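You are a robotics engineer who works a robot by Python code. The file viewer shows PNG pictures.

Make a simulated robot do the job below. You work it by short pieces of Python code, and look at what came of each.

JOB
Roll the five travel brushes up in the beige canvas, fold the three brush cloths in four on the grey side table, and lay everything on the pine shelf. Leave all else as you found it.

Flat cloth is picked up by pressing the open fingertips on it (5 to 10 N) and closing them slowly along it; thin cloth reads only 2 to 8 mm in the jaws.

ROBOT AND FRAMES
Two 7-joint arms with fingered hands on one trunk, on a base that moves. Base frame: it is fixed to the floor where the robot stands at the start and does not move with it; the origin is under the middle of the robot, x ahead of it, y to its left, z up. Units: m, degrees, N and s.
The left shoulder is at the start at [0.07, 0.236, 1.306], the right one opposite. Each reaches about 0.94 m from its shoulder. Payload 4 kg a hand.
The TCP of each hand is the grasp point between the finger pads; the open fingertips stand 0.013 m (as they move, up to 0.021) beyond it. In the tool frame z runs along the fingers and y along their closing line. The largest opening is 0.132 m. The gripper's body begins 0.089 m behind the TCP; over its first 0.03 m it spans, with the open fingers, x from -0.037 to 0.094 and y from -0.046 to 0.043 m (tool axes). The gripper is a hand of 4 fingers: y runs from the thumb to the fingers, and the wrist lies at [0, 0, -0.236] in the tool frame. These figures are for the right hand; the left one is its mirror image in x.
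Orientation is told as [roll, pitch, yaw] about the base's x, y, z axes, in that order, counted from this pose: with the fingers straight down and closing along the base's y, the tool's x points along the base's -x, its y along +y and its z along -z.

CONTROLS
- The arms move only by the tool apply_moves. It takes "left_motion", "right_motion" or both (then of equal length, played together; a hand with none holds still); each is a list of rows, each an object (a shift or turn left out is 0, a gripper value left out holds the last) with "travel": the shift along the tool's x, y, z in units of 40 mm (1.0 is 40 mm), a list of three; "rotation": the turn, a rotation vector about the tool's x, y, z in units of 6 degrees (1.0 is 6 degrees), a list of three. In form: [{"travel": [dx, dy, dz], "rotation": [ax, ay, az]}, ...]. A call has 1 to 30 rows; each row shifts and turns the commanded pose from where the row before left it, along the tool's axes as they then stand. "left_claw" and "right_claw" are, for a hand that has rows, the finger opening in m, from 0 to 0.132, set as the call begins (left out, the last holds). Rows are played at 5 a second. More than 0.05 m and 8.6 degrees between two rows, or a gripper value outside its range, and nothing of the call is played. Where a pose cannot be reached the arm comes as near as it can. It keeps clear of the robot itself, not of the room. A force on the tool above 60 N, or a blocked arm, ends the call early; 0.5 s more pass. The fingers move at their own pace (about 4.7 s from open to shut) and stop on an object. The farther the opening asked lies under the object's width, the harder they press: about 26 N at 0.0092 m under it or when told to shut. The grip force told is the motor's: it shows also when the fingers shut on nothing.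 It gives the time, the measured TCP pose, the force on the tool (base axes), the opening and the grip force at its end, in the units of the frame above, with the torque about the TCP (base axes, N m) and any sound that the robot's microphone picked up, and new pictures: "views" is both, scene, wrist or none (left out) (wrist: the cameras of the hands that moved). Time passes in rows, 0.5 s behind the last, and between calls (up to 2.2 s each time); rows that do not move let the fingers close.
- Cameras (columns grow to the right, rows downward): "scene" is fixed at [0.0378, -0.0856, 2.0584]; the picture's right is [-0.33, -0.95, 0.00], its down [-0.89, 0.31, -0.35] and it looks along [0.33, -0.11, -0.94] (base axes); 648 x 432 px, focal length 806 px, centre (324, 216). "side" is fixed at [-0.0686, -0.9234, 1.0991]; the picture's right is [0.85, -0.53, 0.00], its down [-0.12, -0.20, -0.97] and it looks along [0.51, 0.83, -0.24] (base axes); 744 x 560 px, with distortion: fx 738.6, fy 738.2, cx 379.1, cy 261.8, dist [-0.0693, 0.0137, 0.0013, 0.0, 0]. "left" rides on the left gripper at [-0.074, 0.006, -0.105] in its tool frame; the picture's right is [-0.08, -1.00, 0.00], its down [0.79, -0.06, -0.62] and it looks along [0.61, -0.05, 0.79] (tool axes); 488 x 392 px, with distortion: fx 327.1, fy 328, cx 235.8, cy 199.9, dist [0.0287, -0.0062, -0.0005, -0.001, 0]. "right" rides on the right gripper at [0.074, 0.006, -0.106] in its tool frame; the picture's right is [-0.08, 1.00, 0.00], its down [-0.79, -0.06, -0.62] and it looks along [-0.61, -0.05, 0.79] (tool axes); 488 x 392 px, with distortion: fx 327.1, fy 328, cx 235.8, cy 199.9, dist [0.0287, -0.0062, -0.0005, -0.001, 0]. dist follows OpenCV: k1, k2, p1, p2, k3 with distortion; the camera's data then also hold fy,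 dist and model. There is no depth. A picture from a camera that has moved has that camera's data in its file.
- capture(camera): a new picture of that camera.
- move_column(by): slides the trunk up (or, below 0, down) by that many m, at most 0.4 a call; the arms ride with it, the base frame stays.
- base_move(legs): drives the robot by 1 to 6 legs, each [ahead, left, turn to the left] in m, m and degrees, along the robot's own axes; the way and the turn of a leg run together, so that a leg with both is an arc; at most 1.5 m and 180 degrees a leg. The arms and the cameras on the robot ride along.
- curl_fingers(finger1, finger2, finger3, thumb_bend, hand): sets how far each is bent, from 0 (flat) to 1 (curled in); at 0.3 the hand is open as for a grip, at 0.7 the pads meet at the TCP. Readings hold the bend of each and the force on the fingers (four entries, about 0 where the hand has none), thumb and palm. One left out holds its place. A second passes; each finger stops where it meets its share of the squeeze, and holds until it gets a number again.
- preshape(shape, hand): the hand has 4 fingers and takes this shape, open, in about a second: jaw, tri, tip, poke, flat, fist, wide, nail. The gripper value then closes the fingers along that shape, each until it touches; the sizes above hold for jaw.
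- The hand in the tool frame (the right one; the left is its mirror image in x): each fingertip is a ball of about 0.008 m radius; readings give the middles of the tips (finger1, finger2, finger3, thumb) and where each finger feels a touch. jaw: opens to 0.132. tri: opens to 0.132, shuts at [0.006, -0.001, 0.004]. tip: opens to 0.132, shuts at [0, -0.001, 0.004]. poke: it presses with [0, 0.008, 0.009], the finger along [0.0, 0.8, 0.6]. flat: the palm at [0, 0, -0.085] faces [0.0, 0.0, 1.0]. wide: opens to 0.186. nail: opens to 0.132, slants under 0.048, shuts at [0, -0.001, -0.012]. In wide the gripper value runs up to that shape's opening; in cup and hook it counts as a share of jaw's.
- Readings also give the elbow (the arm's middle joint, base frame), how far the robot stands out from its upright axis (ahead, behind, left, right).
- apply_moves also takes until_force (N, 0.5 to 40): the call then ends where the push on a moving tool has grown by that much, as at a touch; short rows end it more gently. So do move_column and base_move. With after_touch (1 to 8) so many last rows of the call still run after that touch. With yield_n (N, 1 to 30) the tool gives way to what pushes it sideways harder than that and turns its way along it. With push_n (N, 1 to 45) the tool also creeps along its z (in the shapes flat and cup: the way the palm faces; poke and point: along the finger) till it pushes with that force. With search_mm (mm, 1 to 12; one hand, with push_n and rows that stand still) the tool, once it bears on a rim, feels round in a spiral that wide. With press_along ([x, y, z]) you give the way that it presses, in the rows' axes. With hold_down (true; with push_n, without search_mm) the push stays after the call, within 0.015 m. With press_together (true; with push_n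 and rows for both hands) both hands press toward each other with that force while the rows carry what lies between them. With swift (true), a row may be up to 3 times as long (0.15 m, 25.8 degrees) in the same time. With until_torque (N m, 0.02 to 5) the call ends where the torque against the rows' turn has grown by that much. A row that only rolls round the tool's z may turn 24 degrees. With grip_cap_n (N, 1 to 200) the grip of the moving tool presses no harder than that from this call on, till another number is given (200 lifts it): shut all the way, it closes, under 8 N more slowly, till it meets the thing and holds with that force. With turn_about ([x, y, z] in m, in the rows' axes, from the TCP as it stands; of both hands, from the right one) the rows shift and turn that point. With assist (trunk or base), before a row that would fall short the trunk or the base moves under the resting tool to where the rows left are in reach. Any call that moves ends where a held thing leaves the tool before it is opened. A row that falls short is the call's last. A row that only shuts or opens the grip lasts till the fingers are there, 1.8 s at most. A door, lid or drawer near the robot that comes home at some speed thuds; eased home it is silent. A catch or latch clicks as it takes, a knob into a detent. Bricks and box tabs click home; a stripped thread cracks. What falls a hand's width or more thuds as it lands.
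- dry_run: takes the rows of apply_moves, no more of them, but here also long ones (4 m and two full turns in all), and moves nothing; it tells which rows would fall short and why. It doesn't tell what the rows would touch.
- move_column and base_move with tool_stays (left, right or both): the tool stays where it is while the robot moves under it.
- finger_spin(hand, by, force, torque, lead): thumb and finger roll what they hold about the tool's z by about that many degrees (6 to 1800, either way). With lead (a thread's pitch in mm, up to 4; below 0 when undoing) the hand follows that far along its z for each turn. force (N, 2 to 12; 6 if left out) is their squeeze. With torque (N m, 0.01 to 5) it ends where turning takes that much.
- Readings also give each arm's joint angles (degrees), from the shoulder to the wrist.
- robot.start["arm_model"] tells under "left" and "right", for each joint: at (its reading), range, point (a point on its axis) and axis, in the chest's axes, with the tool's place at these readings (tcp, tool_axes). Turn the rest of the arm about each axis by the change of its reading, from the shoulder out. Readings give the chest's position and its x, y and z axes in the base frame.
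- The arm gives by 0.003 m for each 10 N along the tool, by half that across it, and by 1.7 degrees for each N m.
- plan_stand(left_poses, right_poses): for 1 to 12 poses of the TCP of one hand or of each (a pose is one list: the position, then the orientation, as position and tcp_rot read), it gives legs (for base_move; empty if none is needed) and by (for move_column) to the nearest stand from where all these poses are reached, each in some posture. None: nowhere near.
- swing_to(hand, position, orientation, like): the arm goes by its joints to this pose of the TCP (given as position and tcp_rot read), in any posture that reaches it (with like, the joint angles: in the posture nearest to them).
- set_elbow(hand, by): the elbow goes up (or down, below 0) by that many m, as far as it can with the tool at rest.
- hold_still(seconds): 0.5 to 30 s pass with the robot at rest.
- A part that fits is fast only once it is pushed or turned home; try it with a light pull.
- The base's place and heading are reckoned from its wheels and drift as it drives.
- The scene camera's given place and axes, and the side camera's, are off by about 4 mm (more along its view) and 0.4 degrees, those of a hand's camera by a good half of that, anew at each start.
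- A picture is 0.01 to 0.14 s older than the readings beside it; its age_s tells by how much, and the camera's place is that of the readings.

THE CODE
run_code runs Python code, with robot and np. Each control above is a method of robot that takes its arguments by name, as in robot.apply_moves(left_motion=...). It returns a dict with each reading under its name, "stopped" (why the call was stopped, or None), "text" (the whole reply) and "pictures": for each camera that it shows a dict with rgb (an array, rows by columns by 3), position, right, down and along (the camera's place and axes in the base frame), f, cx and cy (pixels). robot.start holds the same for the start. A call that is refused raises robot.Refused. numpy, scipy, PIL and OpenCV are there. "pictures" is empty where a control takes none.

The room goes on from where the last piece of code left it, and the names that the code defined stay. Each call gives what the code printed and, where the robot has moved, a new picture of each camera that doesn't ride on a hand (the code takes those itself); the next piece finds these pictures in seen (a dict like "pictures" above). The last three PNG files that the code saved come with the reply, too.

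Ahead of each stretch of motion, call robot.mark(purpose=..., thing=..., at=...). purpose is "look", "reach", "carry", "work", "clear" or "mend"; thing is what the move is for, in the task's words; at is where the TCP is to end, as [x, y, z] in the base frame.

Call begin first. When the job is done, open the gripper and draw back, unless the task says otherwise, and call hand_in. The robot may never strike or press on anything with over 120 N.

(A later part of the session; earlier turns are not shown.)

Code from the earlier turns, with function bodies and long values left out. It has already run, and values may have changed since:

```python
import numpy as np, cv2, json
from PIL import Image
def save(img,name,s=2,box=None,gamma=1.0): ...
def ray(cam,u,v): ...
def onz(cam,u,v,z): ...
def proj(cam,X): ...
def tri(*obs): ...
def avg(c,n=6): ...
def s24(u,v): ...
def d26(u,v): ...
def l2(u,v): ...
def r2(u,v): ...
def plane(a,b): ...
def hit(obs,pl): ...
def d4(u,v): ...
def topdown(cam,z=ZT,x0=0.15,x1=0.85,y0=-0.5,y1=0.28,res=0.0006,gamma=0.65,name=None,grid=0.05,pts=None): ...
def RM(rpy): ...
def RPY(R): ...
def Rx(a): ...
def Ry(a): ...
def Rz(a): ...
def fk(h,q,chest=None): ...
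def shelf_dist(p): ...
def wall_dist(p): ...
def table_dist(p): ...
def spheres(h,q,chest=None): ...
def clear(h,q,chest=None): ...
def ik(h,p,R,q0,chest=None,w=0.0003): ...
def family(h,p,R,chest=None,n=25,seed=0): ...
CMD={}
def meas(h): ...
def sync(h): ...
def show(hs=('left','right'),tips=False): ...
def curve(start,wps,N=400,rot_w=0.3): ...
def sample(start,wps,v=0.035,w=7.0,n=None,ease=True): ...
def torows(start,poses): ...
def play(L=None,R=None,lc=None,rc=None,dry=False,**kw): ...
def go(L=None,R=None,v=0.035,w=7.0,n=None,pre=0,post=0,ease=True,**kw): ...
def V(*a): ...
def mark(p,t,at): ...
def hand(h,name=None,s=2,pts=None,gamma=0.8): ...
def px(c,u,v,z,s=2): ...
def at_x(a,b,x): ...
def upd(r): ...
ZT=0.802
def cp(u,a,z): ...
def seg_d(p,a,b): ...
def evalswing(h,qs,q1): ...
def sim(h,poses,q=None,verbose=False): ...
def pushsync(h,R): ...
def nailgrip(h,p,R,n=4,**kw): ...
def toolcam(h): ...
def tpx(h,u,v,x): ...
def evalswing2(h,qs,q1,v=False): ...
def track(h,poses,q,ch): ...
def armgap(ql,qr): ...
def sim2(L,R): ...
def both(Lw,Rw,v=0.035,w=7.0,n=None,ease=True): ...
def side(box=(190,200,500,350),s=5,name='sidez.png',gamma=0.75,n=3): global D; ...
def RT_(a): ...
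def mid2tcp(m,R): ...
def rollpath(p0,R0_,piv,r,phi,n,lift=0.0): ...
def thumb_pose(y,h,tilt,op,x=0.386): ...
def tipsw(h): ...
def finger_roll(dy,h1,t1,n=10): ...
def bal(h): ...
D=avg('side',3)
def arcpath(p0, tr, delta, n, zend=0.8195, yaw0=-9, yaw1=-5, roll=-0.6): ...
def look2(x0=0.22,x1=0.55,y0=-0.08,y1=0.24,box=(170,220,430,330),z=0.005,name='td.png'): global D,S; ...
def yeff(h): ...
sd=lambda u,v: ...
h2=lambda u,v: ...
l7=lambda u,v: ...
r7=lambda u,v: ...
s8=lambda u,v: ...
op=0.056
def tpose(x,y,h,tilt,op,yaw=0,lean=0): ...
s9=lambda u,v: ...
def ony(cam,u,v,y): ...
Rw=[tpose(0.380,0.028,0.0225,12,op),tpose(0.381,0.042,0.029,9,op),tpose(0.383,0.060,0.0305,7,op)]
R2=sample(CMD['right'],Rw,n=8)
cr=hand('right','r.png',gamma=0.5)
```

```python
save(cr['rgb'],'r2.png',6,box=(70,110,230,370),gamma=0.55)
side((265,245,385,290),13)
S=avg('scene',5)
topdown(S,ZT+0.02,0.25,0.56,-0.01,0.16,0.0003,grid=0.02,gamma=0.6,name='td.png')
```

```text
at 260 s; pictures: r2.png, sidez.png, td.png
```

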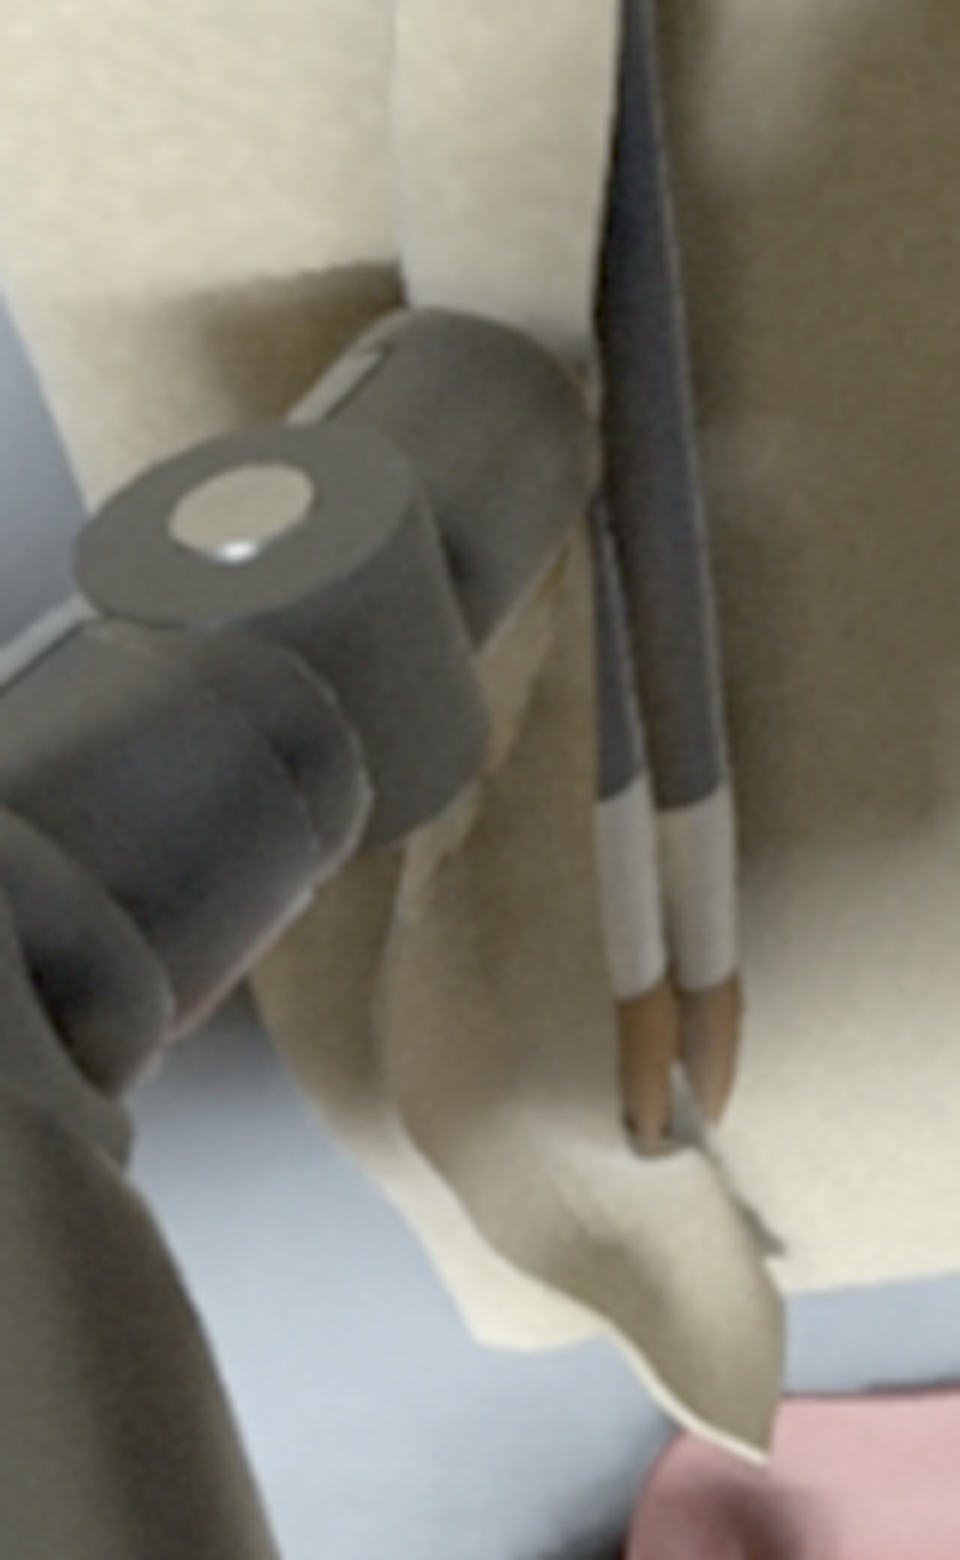

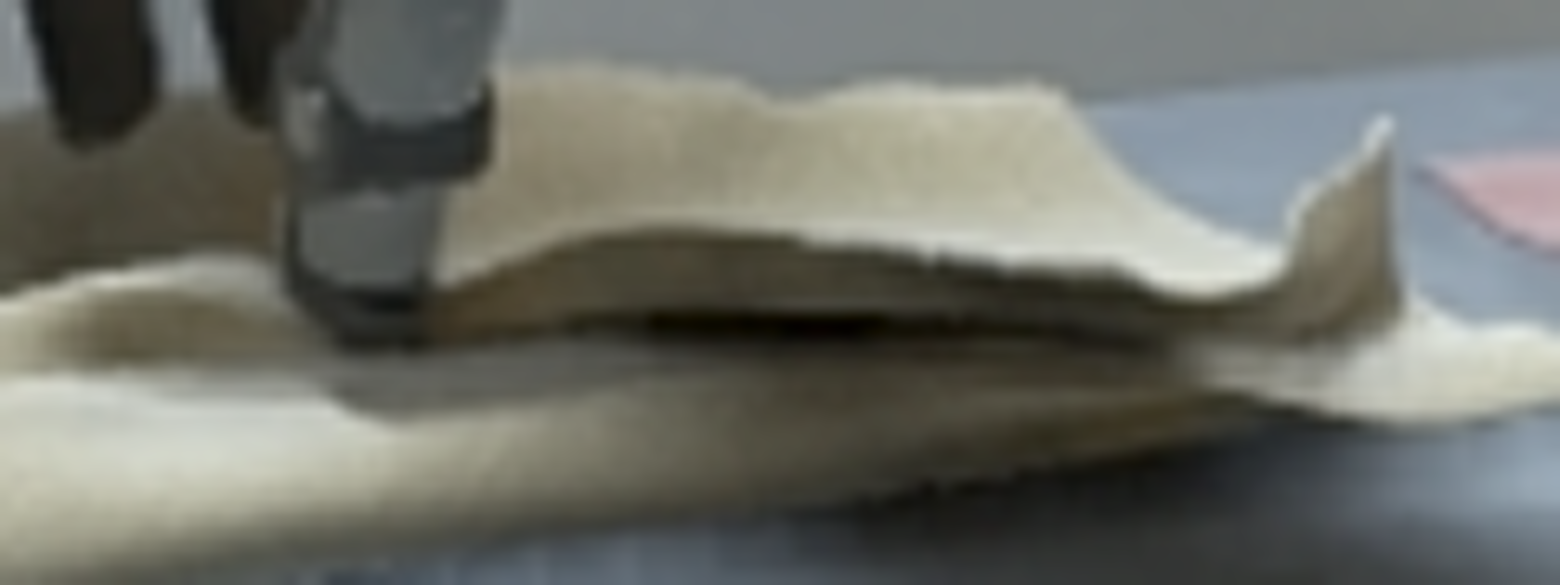

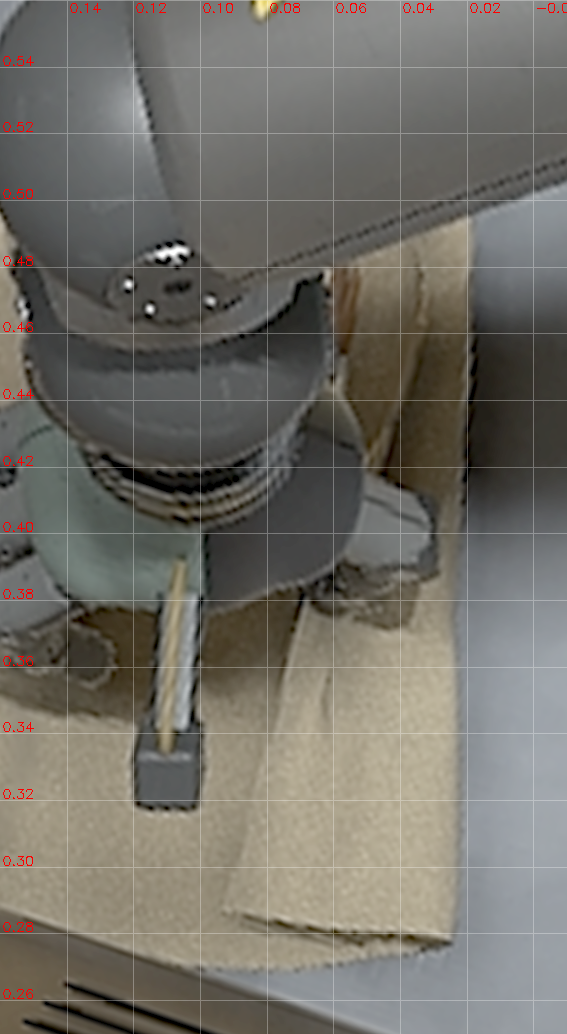

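```python
r6=lambda u,v:((u+.5)/6-.5+70,(v+.5)/6-.5+110)
s13=lambda u,v:((u+.5)/13-.5+265,(v+.5)/13-.5+245)
print('tip',tri((cr,*r6(768,1458)),(D,*s13(1385,115))))
print('edge mid',tri((cr,*r6(600,1325)),(D,*s13(1290,215))))
print('edge low',tri((cr,*r6(480,1245)),(D,*s13(1215,298))))
print('curl',tri((cr,*r6(785,1290)),(D,*s13(1400,300))))
for yaw in (10,25,40):
  for ln in (0,12,20):
    Rl=Rz(yaw)@RM([0,0,0]);Rl=Ry(-6)@Rl
    a=(mid2tcp(V(0.511,0.049,ZT+0.023),Rl),Rl);b=tpose(0.383,0.060,0.0305,7,op,0,ln)
    print(yaw,ln,end=' ');sim2(sample(CMD['left'],[a],n=6),sample(CMD['right'],[b],n=6))
```

```text
tip (array([0.5246, 0.0609, 0.8316]), [0.0022, 0.0022])
edge mid (array([0.5024, 0.0461, 0.8253]), [0.0017, 0.0017])
edge low (array([0.4875, 0.0364, 0.821 ]), [0.0005, 0.0005])
curl (array([0.5282, 0.0629, 0.808 ]), [0.0014, 0.0014])
10 0 gap -0.002 shelf 0.036 table 0.088 err 0.0 [  87.   14. -117.   92.  -61.  -10.  -93.] [  89.   -3. -117.   98.  -57.   -6.  100.]
10 12 gap 0.029 shelf 0.036 table 0.088 err 0.0 [  87.   14. -117.   92.  -61.  -10.  -93.] [  89.   -7. -120.  104.  -59.  -21.  108.]
10 20 gap 0.04 shelf 0.036 table 0.088 err 0.0 [  87.   14. -117.   92.  -61.  -10.  -93.] [  89.  -11. -122.  107.  -63.  -30.  115.]
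25 0 gap -0.002 shelf 0.036 table 0.088 err 0.0 [  86.   15. -115.   92.  -62.  -11.  -78.] [  89.   -3. -117.   98.  -57.   -6.  100.]
25 12 gap 0.028 shelf 0.036 table 0.088 err 0.0 [  86.   15. -115.   92.  -62.  -11.  -78.] [  89.   -7. -120.  104.  -59.  -21.  108.]
25 20 gap 0.039 shelf 0.036 table 0.088 err 0.0 [  86.   15. -115.   92.  -62.  -11.  -78.] [  89.  -11. -122.  107.  -63.  -30.  115.]
40 0 gap -0.002 shelf 0.035 table 0.088 err 0.0 [  85.   15. -113.   92.  -64.  -12.  -64.] [  89.   -3. -117.   98.  -57.   -6.  100.]
40 12 gap 0.028 shelf 0.035 table 0.088 err 0.0 [  85.   15. -113.   92.  -64.  -12.  -64.] [  89.   -7. -120.  104.  -59.  -21.  108.]
40 20 gap 0.039 shelf 0.035 table 0.088 err 0.0 [  85.   15. -113.   92.  -64.  -12.  -64.] [  89.  -11. -122.  107.  -63.  -30.  115.]
at 260 s; pictures: none, as the robot has not moved
```

```python
Rl=Ry(-6)@Rz(27)@RM([0,0,0])
G=mid2tcp(V(0.513,0.052,ZT+0.0235),Rl)
Lw=[(V(0.495,0.15,0.885),None),(G+V(-0.003,0.003,0.045),Rl),(G,Rl)]
L2=sample(CMD['left'],Lw,n=13)
R2=sample(CMD['right'],[tpose(0.383,0.0595,0.0300,7,op,0,19)],n=6);R2+=[R2[-1]]*7
sim2(L2,R2)
mark('reach','beige canvas far corner',list(G))
r=play(L=L2,R=R2,lc=0.03)
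show();print(tipsw('left'),tipsw('right'))
cl=hand('left','l.png',gamma=0.5);cr=hand('right','r.png',gamma=0.5)
side((225,240,400,305),8)
```

```text
gap 0.056 shelf 0.035 table 0.089 err 0.0 [  86.   15. -115.   92.  -62.  -11.  -77.] [  89.  -10. -122.  107.  -62.  -29.  114.]
t 262.7 stopped None chest z 1.3032
left [0.5118, 0.0535, 0.826] [-2.9, -5.7, 26.8] F [-0.9, 0.2, -0.4] open 0.0306 grip 0.1 ff [0.1, 0.0, 0.0, 0.1, 0.1, 0.0] q [86.0, 14.9, -115.1, 92.3, -62.5, -11.3, -76.4] cmd-meas [ 0.3 -0.6  3.4] {'shelf': 0.037, 'wall': 0.224, 'table': 0.087}
right [0.3808, 0.0966, 0.8381] [6.6, -19.1, -0.3] F [-0.4, 0.1, -0.1] open 0.0555 grip 0.1 ff [0.0, 0.0, 0.0, 0.1, 0.0, 0.0] q [88.6, -10.2, -121.0, 106.8, -63.0, -30.1, 114.8] cmd-meas [-0.2 -0.2  1. ] {'shelf': 0.129, 'wall': 0.322, 'table': 0.092}
[[0.5223 0.0846 0.0196]
 [0.5016 0.0743 0.0179]
 [0.4813 0.0638 0.0155]
 [0.5228 0.0327 0.0228]] [[0.3601 0.1336 0.0279]
 [0.3815 0.1331 0.0347]
 [0.4027 0.1328 0.0422]
 [0.3829 0.0604 0.0283]]
at 263 s; pictures: scene, side, l.png, r.png, sidez.png
```

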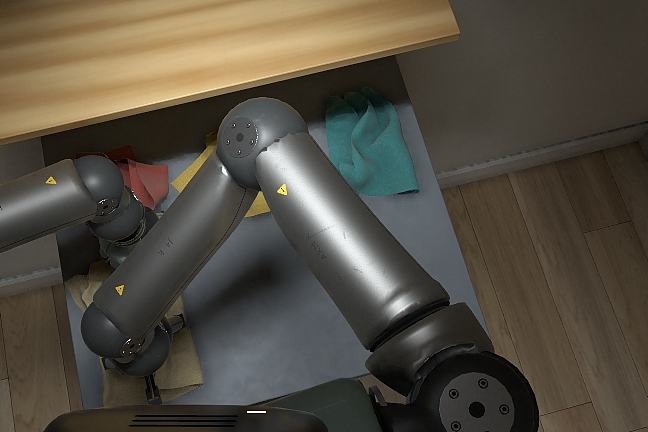

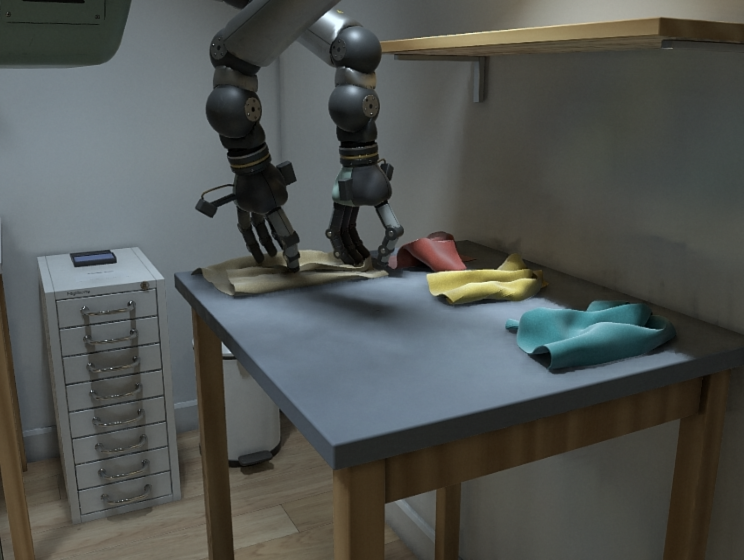

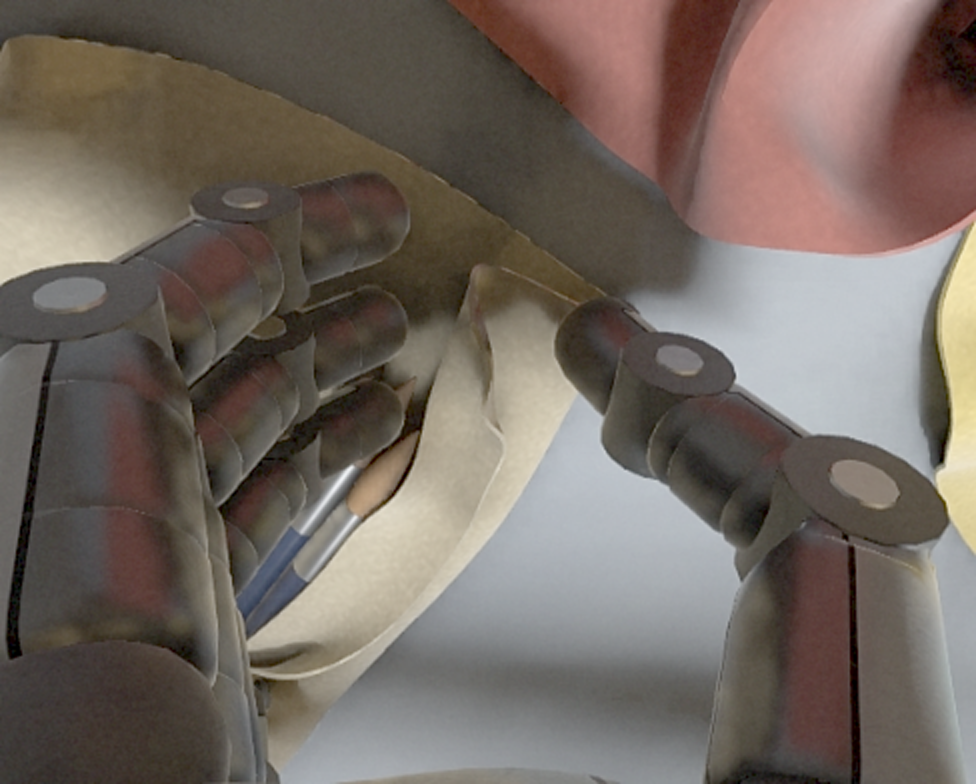

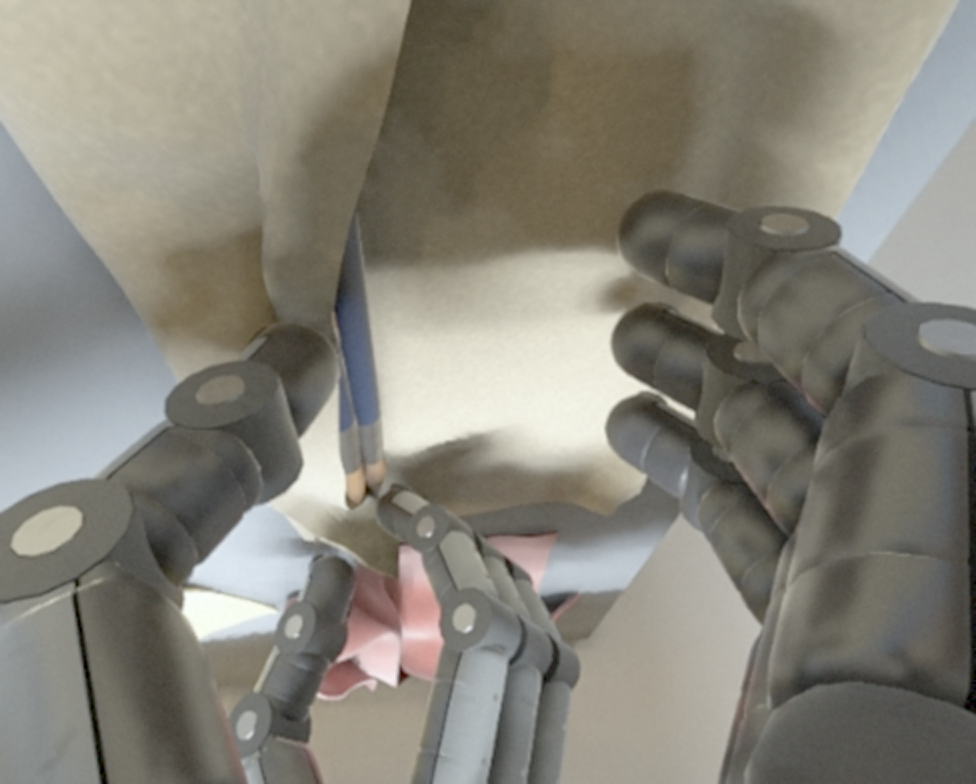

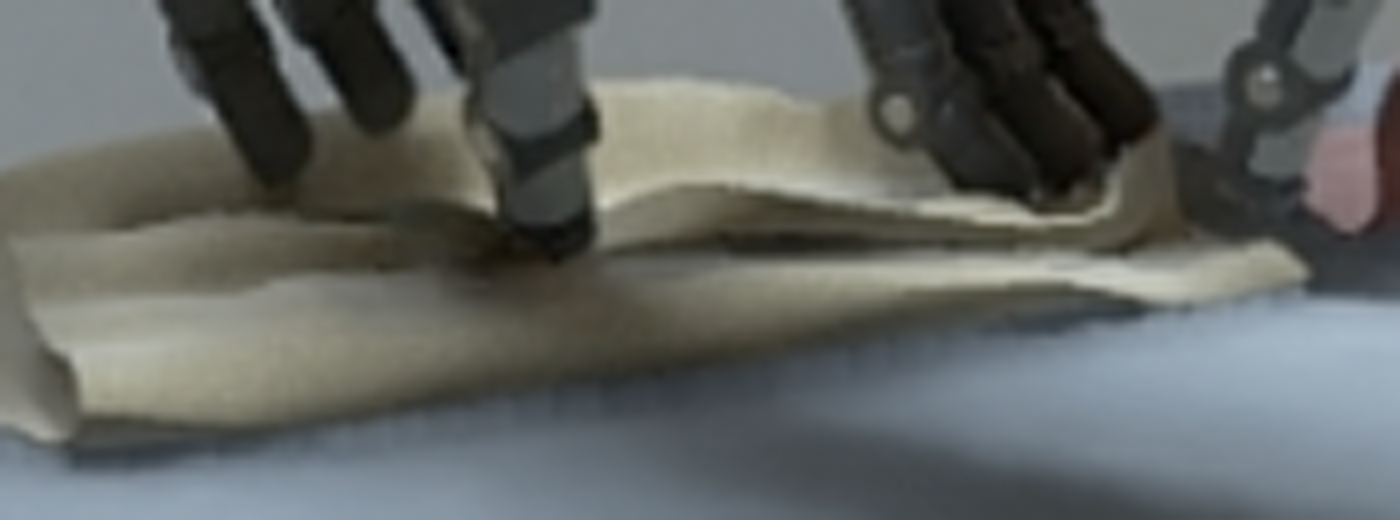

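```python
mark('reach','beige canvas far corner',list(CMD['left'][0]))
p=CMD['left'][0]
r=play(L=[(p+V(0,0,0.001),Rl)]*8,lc=0,grip_cap_n=8)
show(('left',),True)
cl=hand('left','l.png',gamma=0.5);cr=hand('right','r.png',gamma=0.5)
side((225,240,400,305),8)
```

```text
t 264.9 stopped None chest z 1.3032
left [0.5112, 0.0533, 0.8276] [-2.9, -5.7, 26.7] F [-0.8, 0.5, -0.6] open 0.0 grip 6.4 ff [0.1, 0.0, 0.1, 0.1, 0.1, 0.0] q [86.1, 14.9, -115.1, 92.6, -62.6, -11.3, -76.3] cmd-meas [ 0.9 -0.4  2.8] {'shelf': 0.038, 'wall': 0.225, 'table': 0.088}
   tips [[-0.0229, 0.0028, 0.0053], [0.0003, 0.0079, 0.0076], [0.0235, 0.0023, 0.0049], [0.0002, -0.0091, 0.0051]] bend [0.72, 0.69, 0.72, 0.7]
at 265 s; pictures: scene, side, l.png, r.png, sidez.png
```

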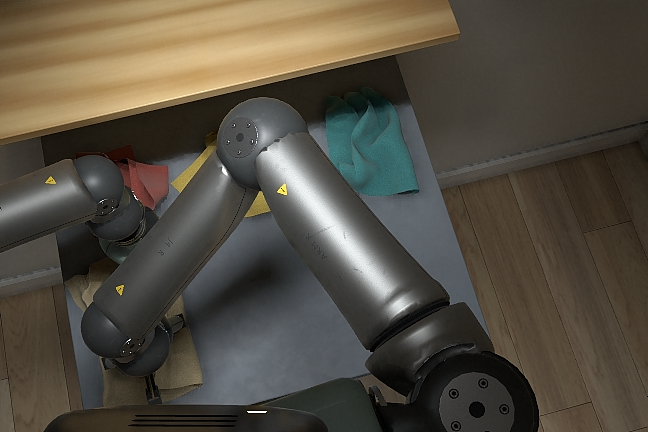

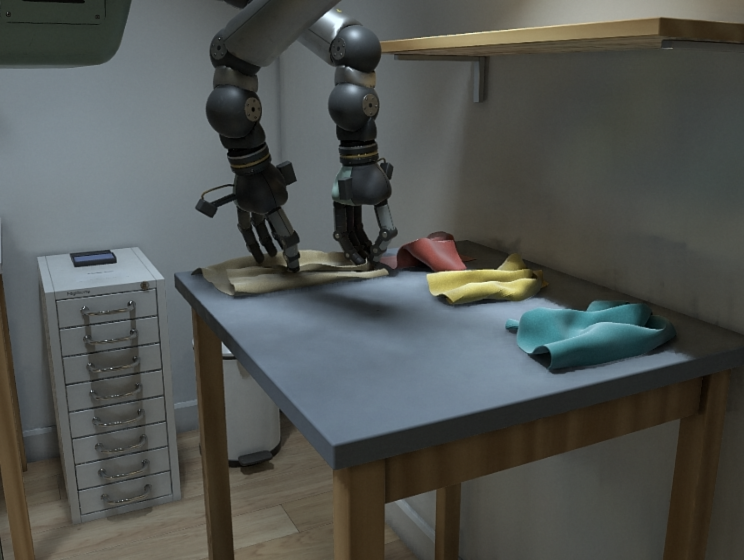

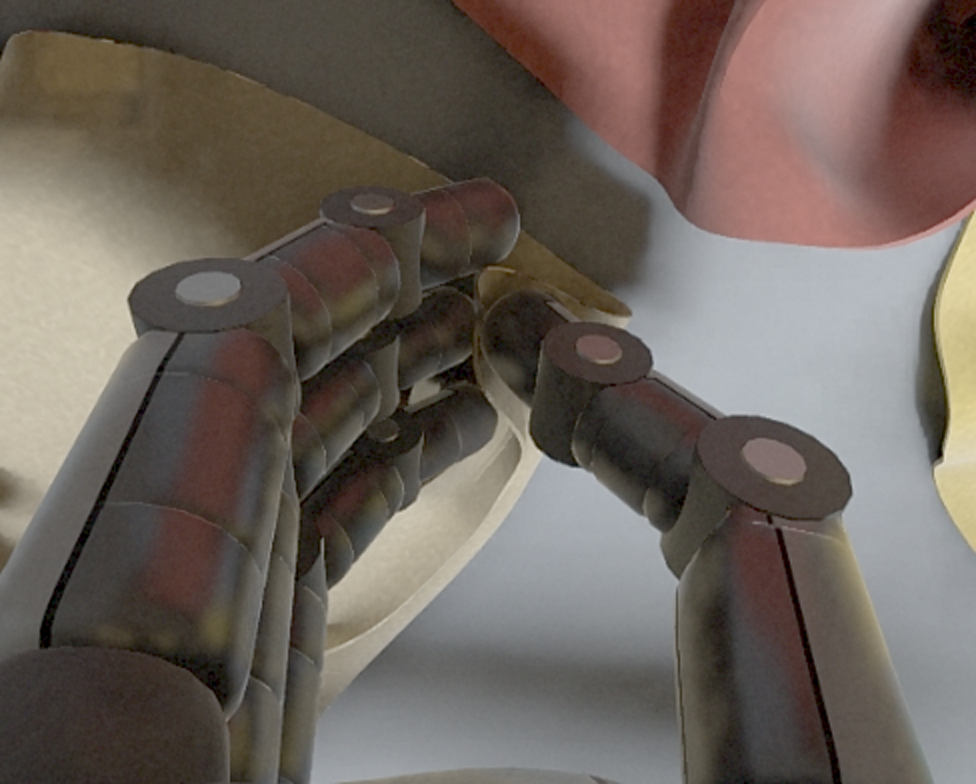

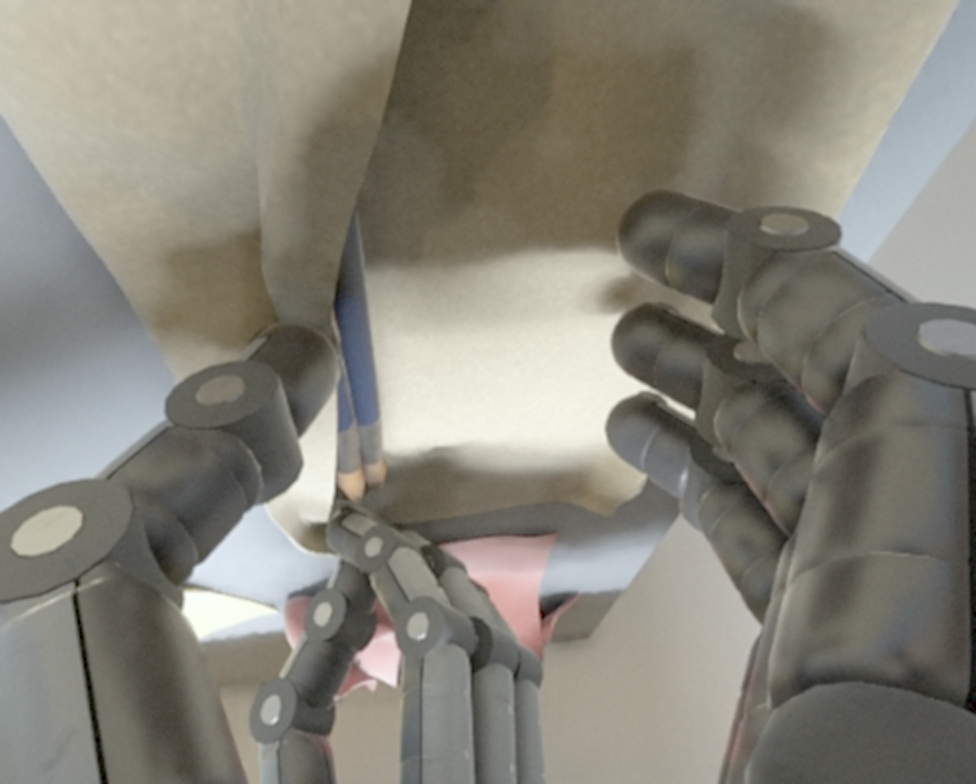

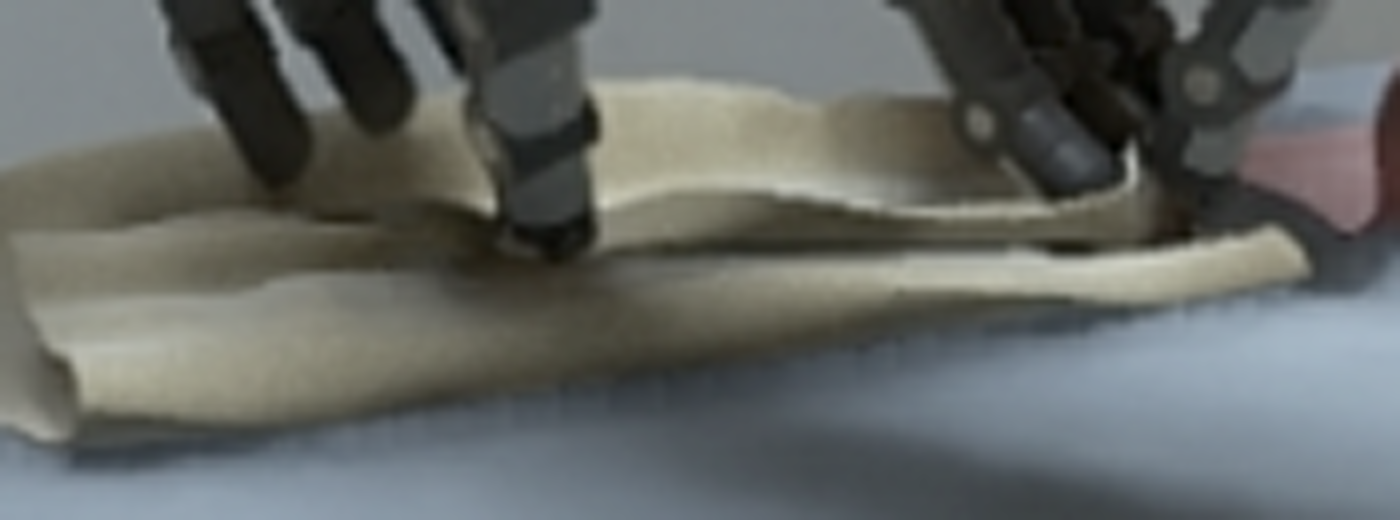

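```python
def RLY(yaw,tilt,lean): return Ry(-lean)@Rz(yaw)@RM([tilt,0,0])
Ra=RLY(8,-8,7);Rb=RLY(-10,-25,8)
Lw=[(mid2tcp(V(0.519,0.062,ZT+0.041),Ra),Ra),(mid2tcp(V(0.524,0.084,ZT+0.036),Rb),Rb)]
L2=sample(CMD['left'],Lw,n=10);sim2(L2,[CMD['right']]*10)
mark('work','beige canvas far corner',list(L2[-1][0]))
r=play(L=L2)
show(('left',),True)
cl=hand('left','l.png',gamma=0.5);cr=hand('right','r.png',gamma=0.5)
side((225,240,400,305),8)
```

```text
gap 0.061 shelf 0.036 table 0.09 err 0.0 [  87.   36. -120.   97.  -36.    5. -132.] [  89.  -10. -121.  107.  -63.  -29.  114.]
t 267.9 stopped None chest z 1.3061
left [0.5241, 0.0864, 0.8395] [-23.5, -7.8, -10.4] F [-0.4, 0.3, -0.2] open 0.0 grip 7.8 ff [0.0, 0.0, 0.1, 0.0, 0.0, 0.0] q [87.6, 35.1, -120.6, 97.0, -35.6, 3.7, -131.7] cmd-meas [-0.1  0.2  1.7] {'shelf': 0.047, 'wall': 0.197, 'table': 0.091}
   tips [[-0.0228, 0.0009, 0.0029], [-0.0007, 0.0094, 0.0066], [0.023, -0.0001, 0.0043], [0.0001, -0.0061, 0.0037]] bend [0.73, 0.68, 0.73, 0.7]
at 268 s; pictures: scene, side, l.png, r.png, sidez.png
```

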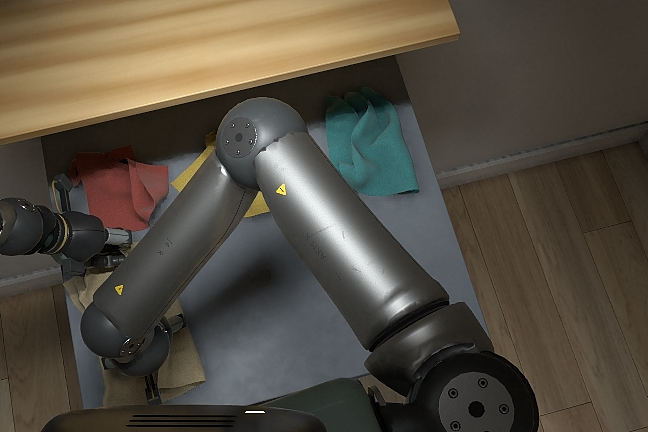

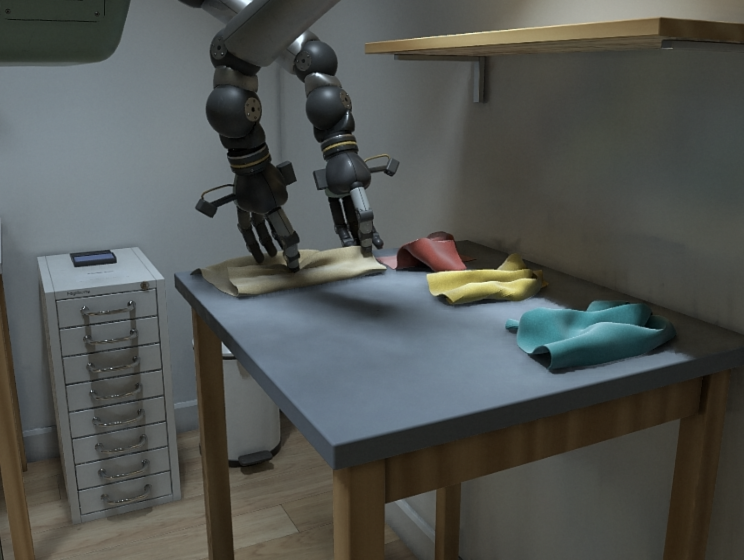

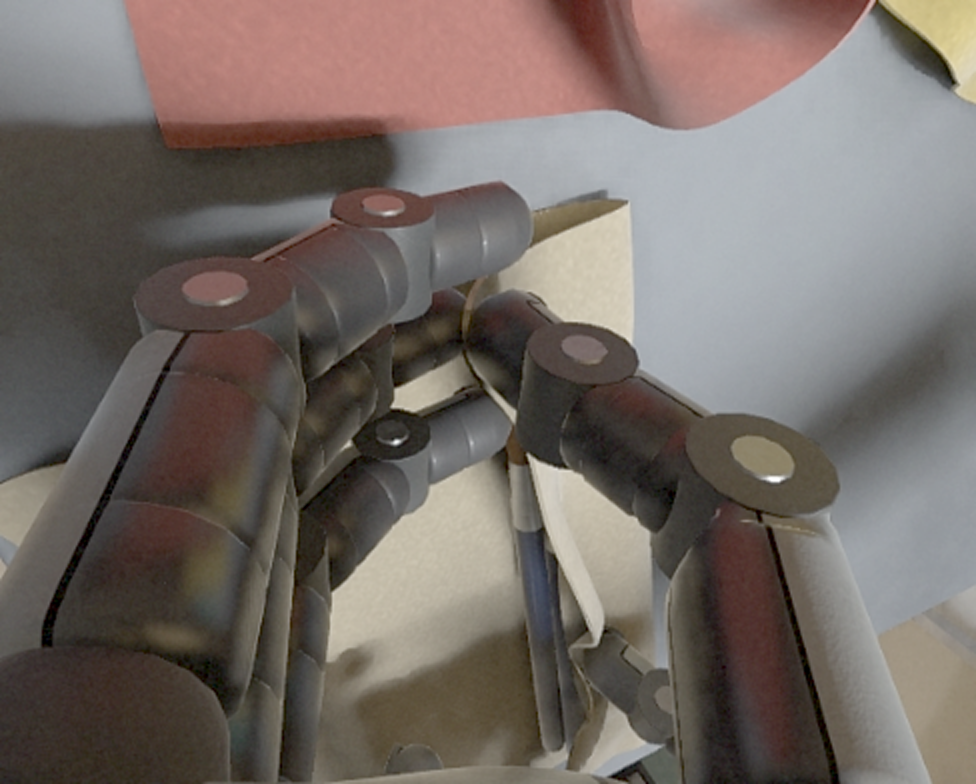

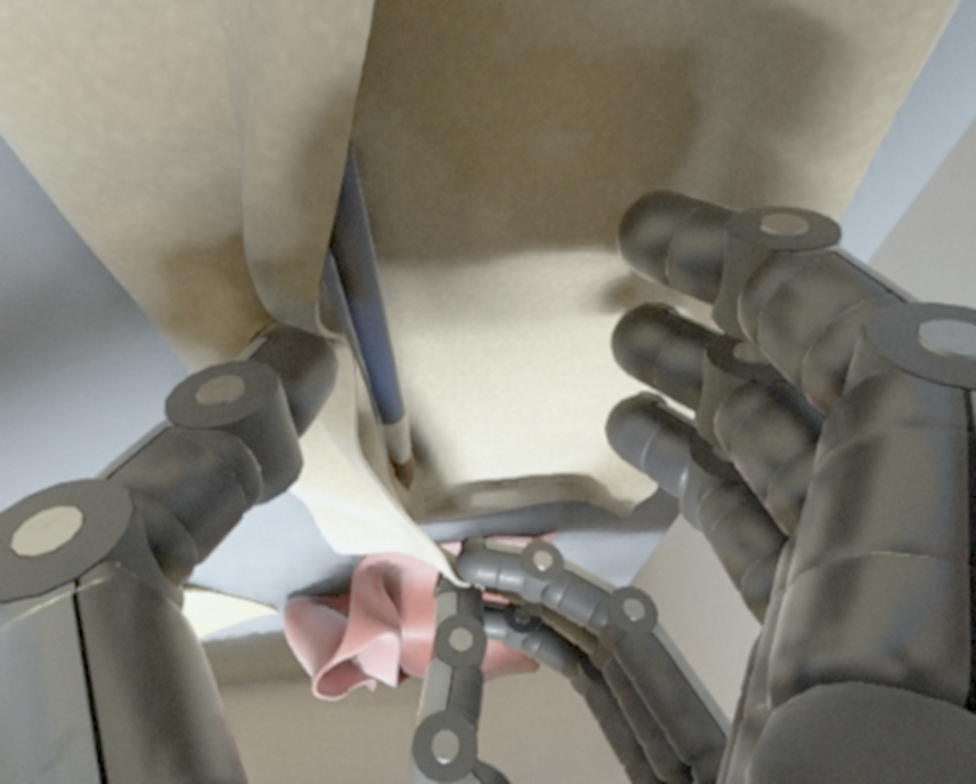

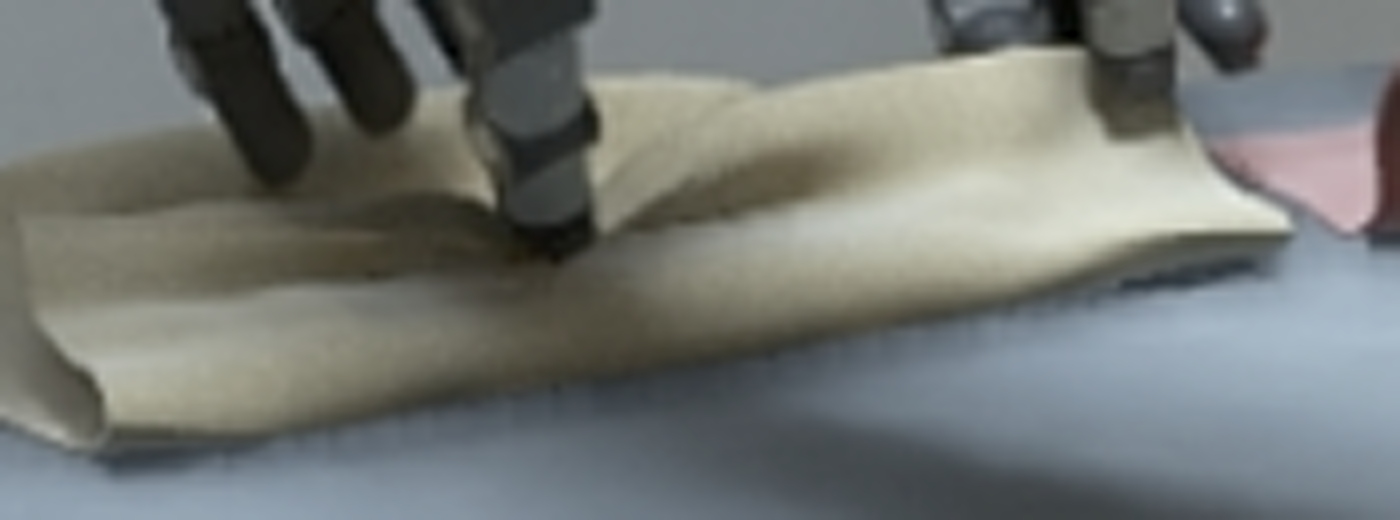

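```python
Rc=RLY(-6,-36,7)
L2=sample(CMD['left'],[(mid2tcp(V(0.525,0.094,ZT+0.030),RLY(-8,-31,7.5)),RLY(-8,-31,7.5)),(mid2tcp(V(0.524,0.100,ZT+0.021),Rc),Rc)],n=9)
Rw=[tpose(0.380,0.056,0.042,5,op,0,16),tpose(0.355,0.02,0.052,0,op,0,8),tpose(0.332,-0.006,0.048,-2,op,0,0)]
R2=sample(CMD['right'],Rw,n=9)
sim2(L2,R2)
mark('work','beige canvas edge',list(L2[-1][0]))
r=play(L=L2,R=R2)
show(tips=False);print(tipsw('left'),tipsw('right'))
cl=hand('left','l.png',gamma=0.5);cr=hand('right','r.png',gamma=0.5)
side((205,240,400,305),8)
```

```text
gap 0.084 shelf 0.049 table 0.064 err 0.0 [  81.   42. -119.   92.  -25.   14. -137.] [  90.   -2. -117.  109.  -67.   -8.  110.]
t 270.0 stopped None chest z 1.3061
left [0.5237, 0.103, 0.8233] [-35.1, -7.1, -6.4] F [-0.1, 0.8, 0.1] open 0.0 grip 8.3 ff [0.0, 0.0, 0.0, 0.1, 0.0, 0.1] q [81.3, 41.8, -119.4, 93.0, -26.1, 12.8, -137.2] cmd-meas [0.3 0.2 2.3] {'shelf': 0.103, 'wall': 0.198, 'table': 0.065}
right [0.3328, 0.0317, 0.8496] [-2.4, -0.2, -0.3] F [0.0, 0.6, -0.2] open 0.0555 grip 0.1 ff [0.1, 0.0, 0.0, 0.1, 0.0, 0.1] q [88.8, -2.0, -116.4, 109.8, -67.7, -9.3, 110.6] cmd-meas [-0.8 -0.1  2. ] {'shelf': 0.123, 'wall': 0.309, 'table': 0.111}
[[0.5464 0.0995 0.0213]
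 [0.5261 0.1065 0.0106]
 [0.5011 0.1029 0.0151]
 [0.5227 0.096  0.0219]] [[ 0.3106  0.0681  0.0408]
 [ 0.333   0.0675  0.0404]
 [ 0.3555  0.0672  0.0407]
 [ 0.3322 -0.0053  0.0452]]
at 270 s; pictures: scene, side, l.png, r.png, sidez.png
```

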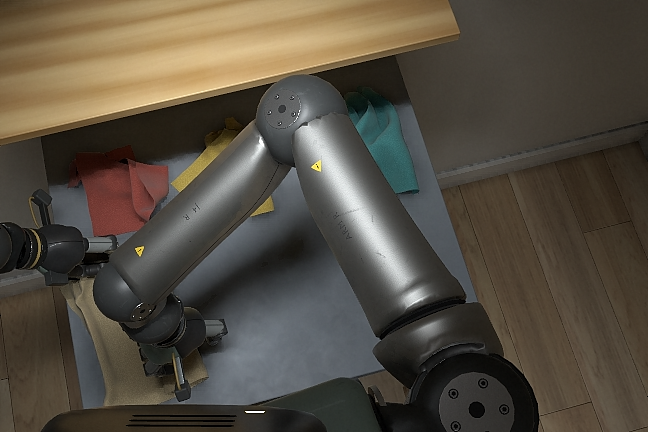

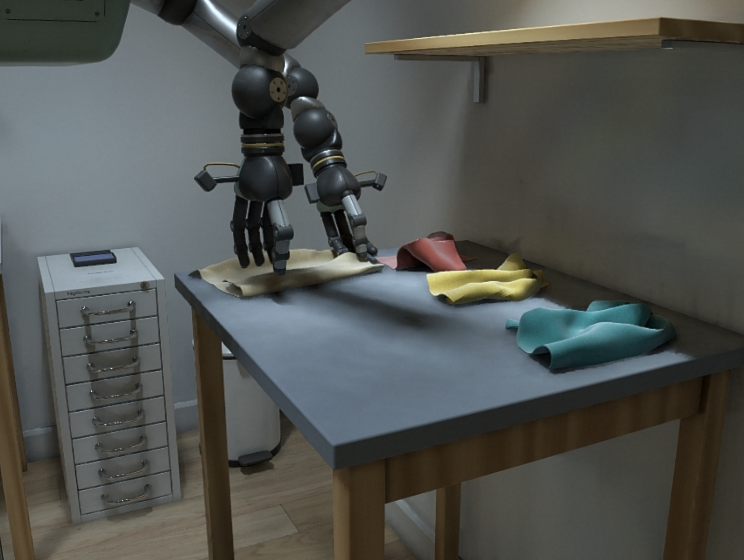

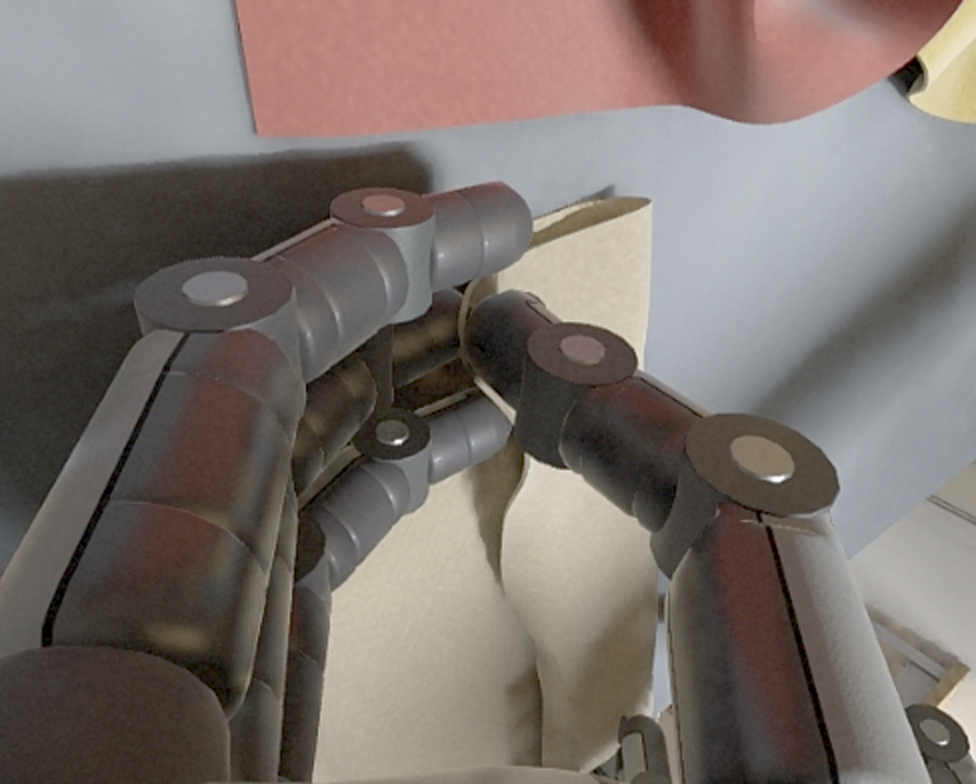

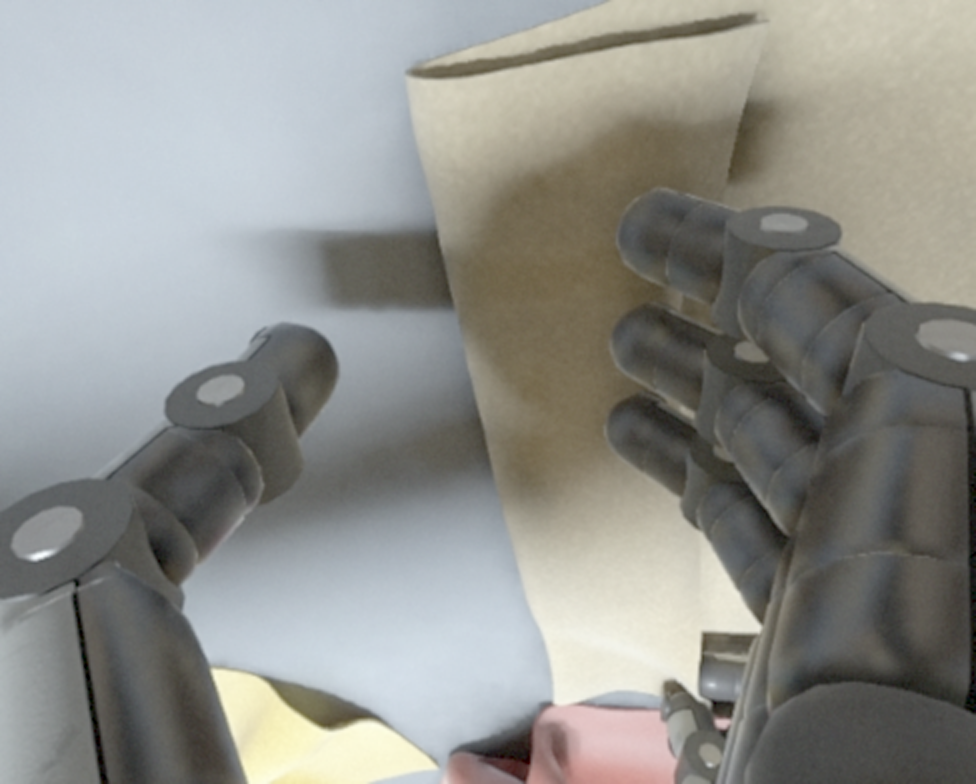

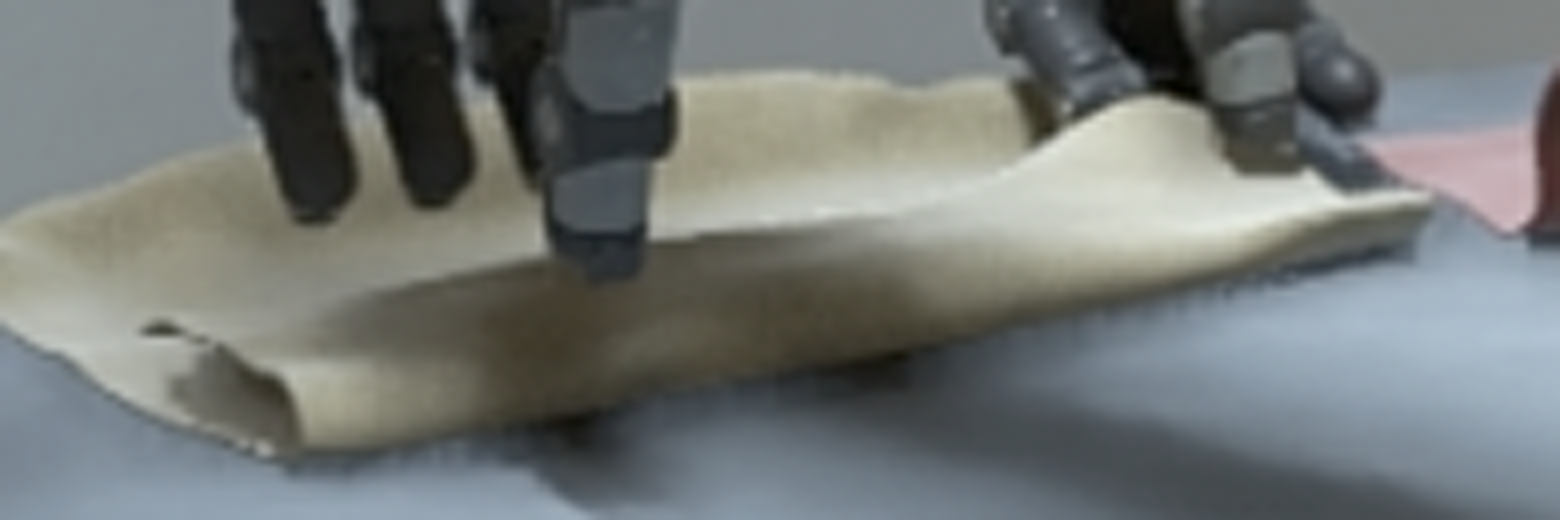

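```python
a=topdown(cl,ZT+0.012,0.26,0.55,0.0,0.13,0.0003,grid=0.01,gamma=0.7)
b=topdown(cr,ZT+0.012,0.26,0.55,0.0,0.13,0.0003,grid=0.01,gamma=0.7)
S=avg('scene',4)
c_=topdown(S,ZT+0.012,0.26,0.55,0.0,0.13,0.0003,grid=0.01,gamma=0.6)
Image.fromarray(np.hstack([a,b,c_])).save('td.png')
s8=lambda u,v:((u+.5)/8-.5+205,(v+.5)/8-.5+240)
print('near corner',tri((cr,*h2(765,20)),(D,*s8(140,330))))
print('near fold',tri((cr,*h2(407,73)),(D,*s8(298,420))))
print('far fold',tri((cl,*h2(650,202)),(D,*s8(1430,200))))
print([tri((cl,*h2(u,v)),(cr,*h2(u2,v2))) for u,v,u2,v2 in [(541,700,700,500),(503,570,700,580)]])
```

```text
near corner (array([0.2839, 0.0873, 0.8162]), [0.0015, 0.0015])
near fold (array([0.2882, 0.0206, 0.8143]), [0.0018, 0.0018])
far fold (array([0.5392, 0.0461, 0.8164]), [0.0003, 0.0003])
[(array([0.3964, 0.0904, 0.827 ]), [0.0016, 0.0016]), (array([0.4488, 0.0963, 0.816 ]), [0.0017, 0.0017])]
at 270 s; pictures: td.png
```

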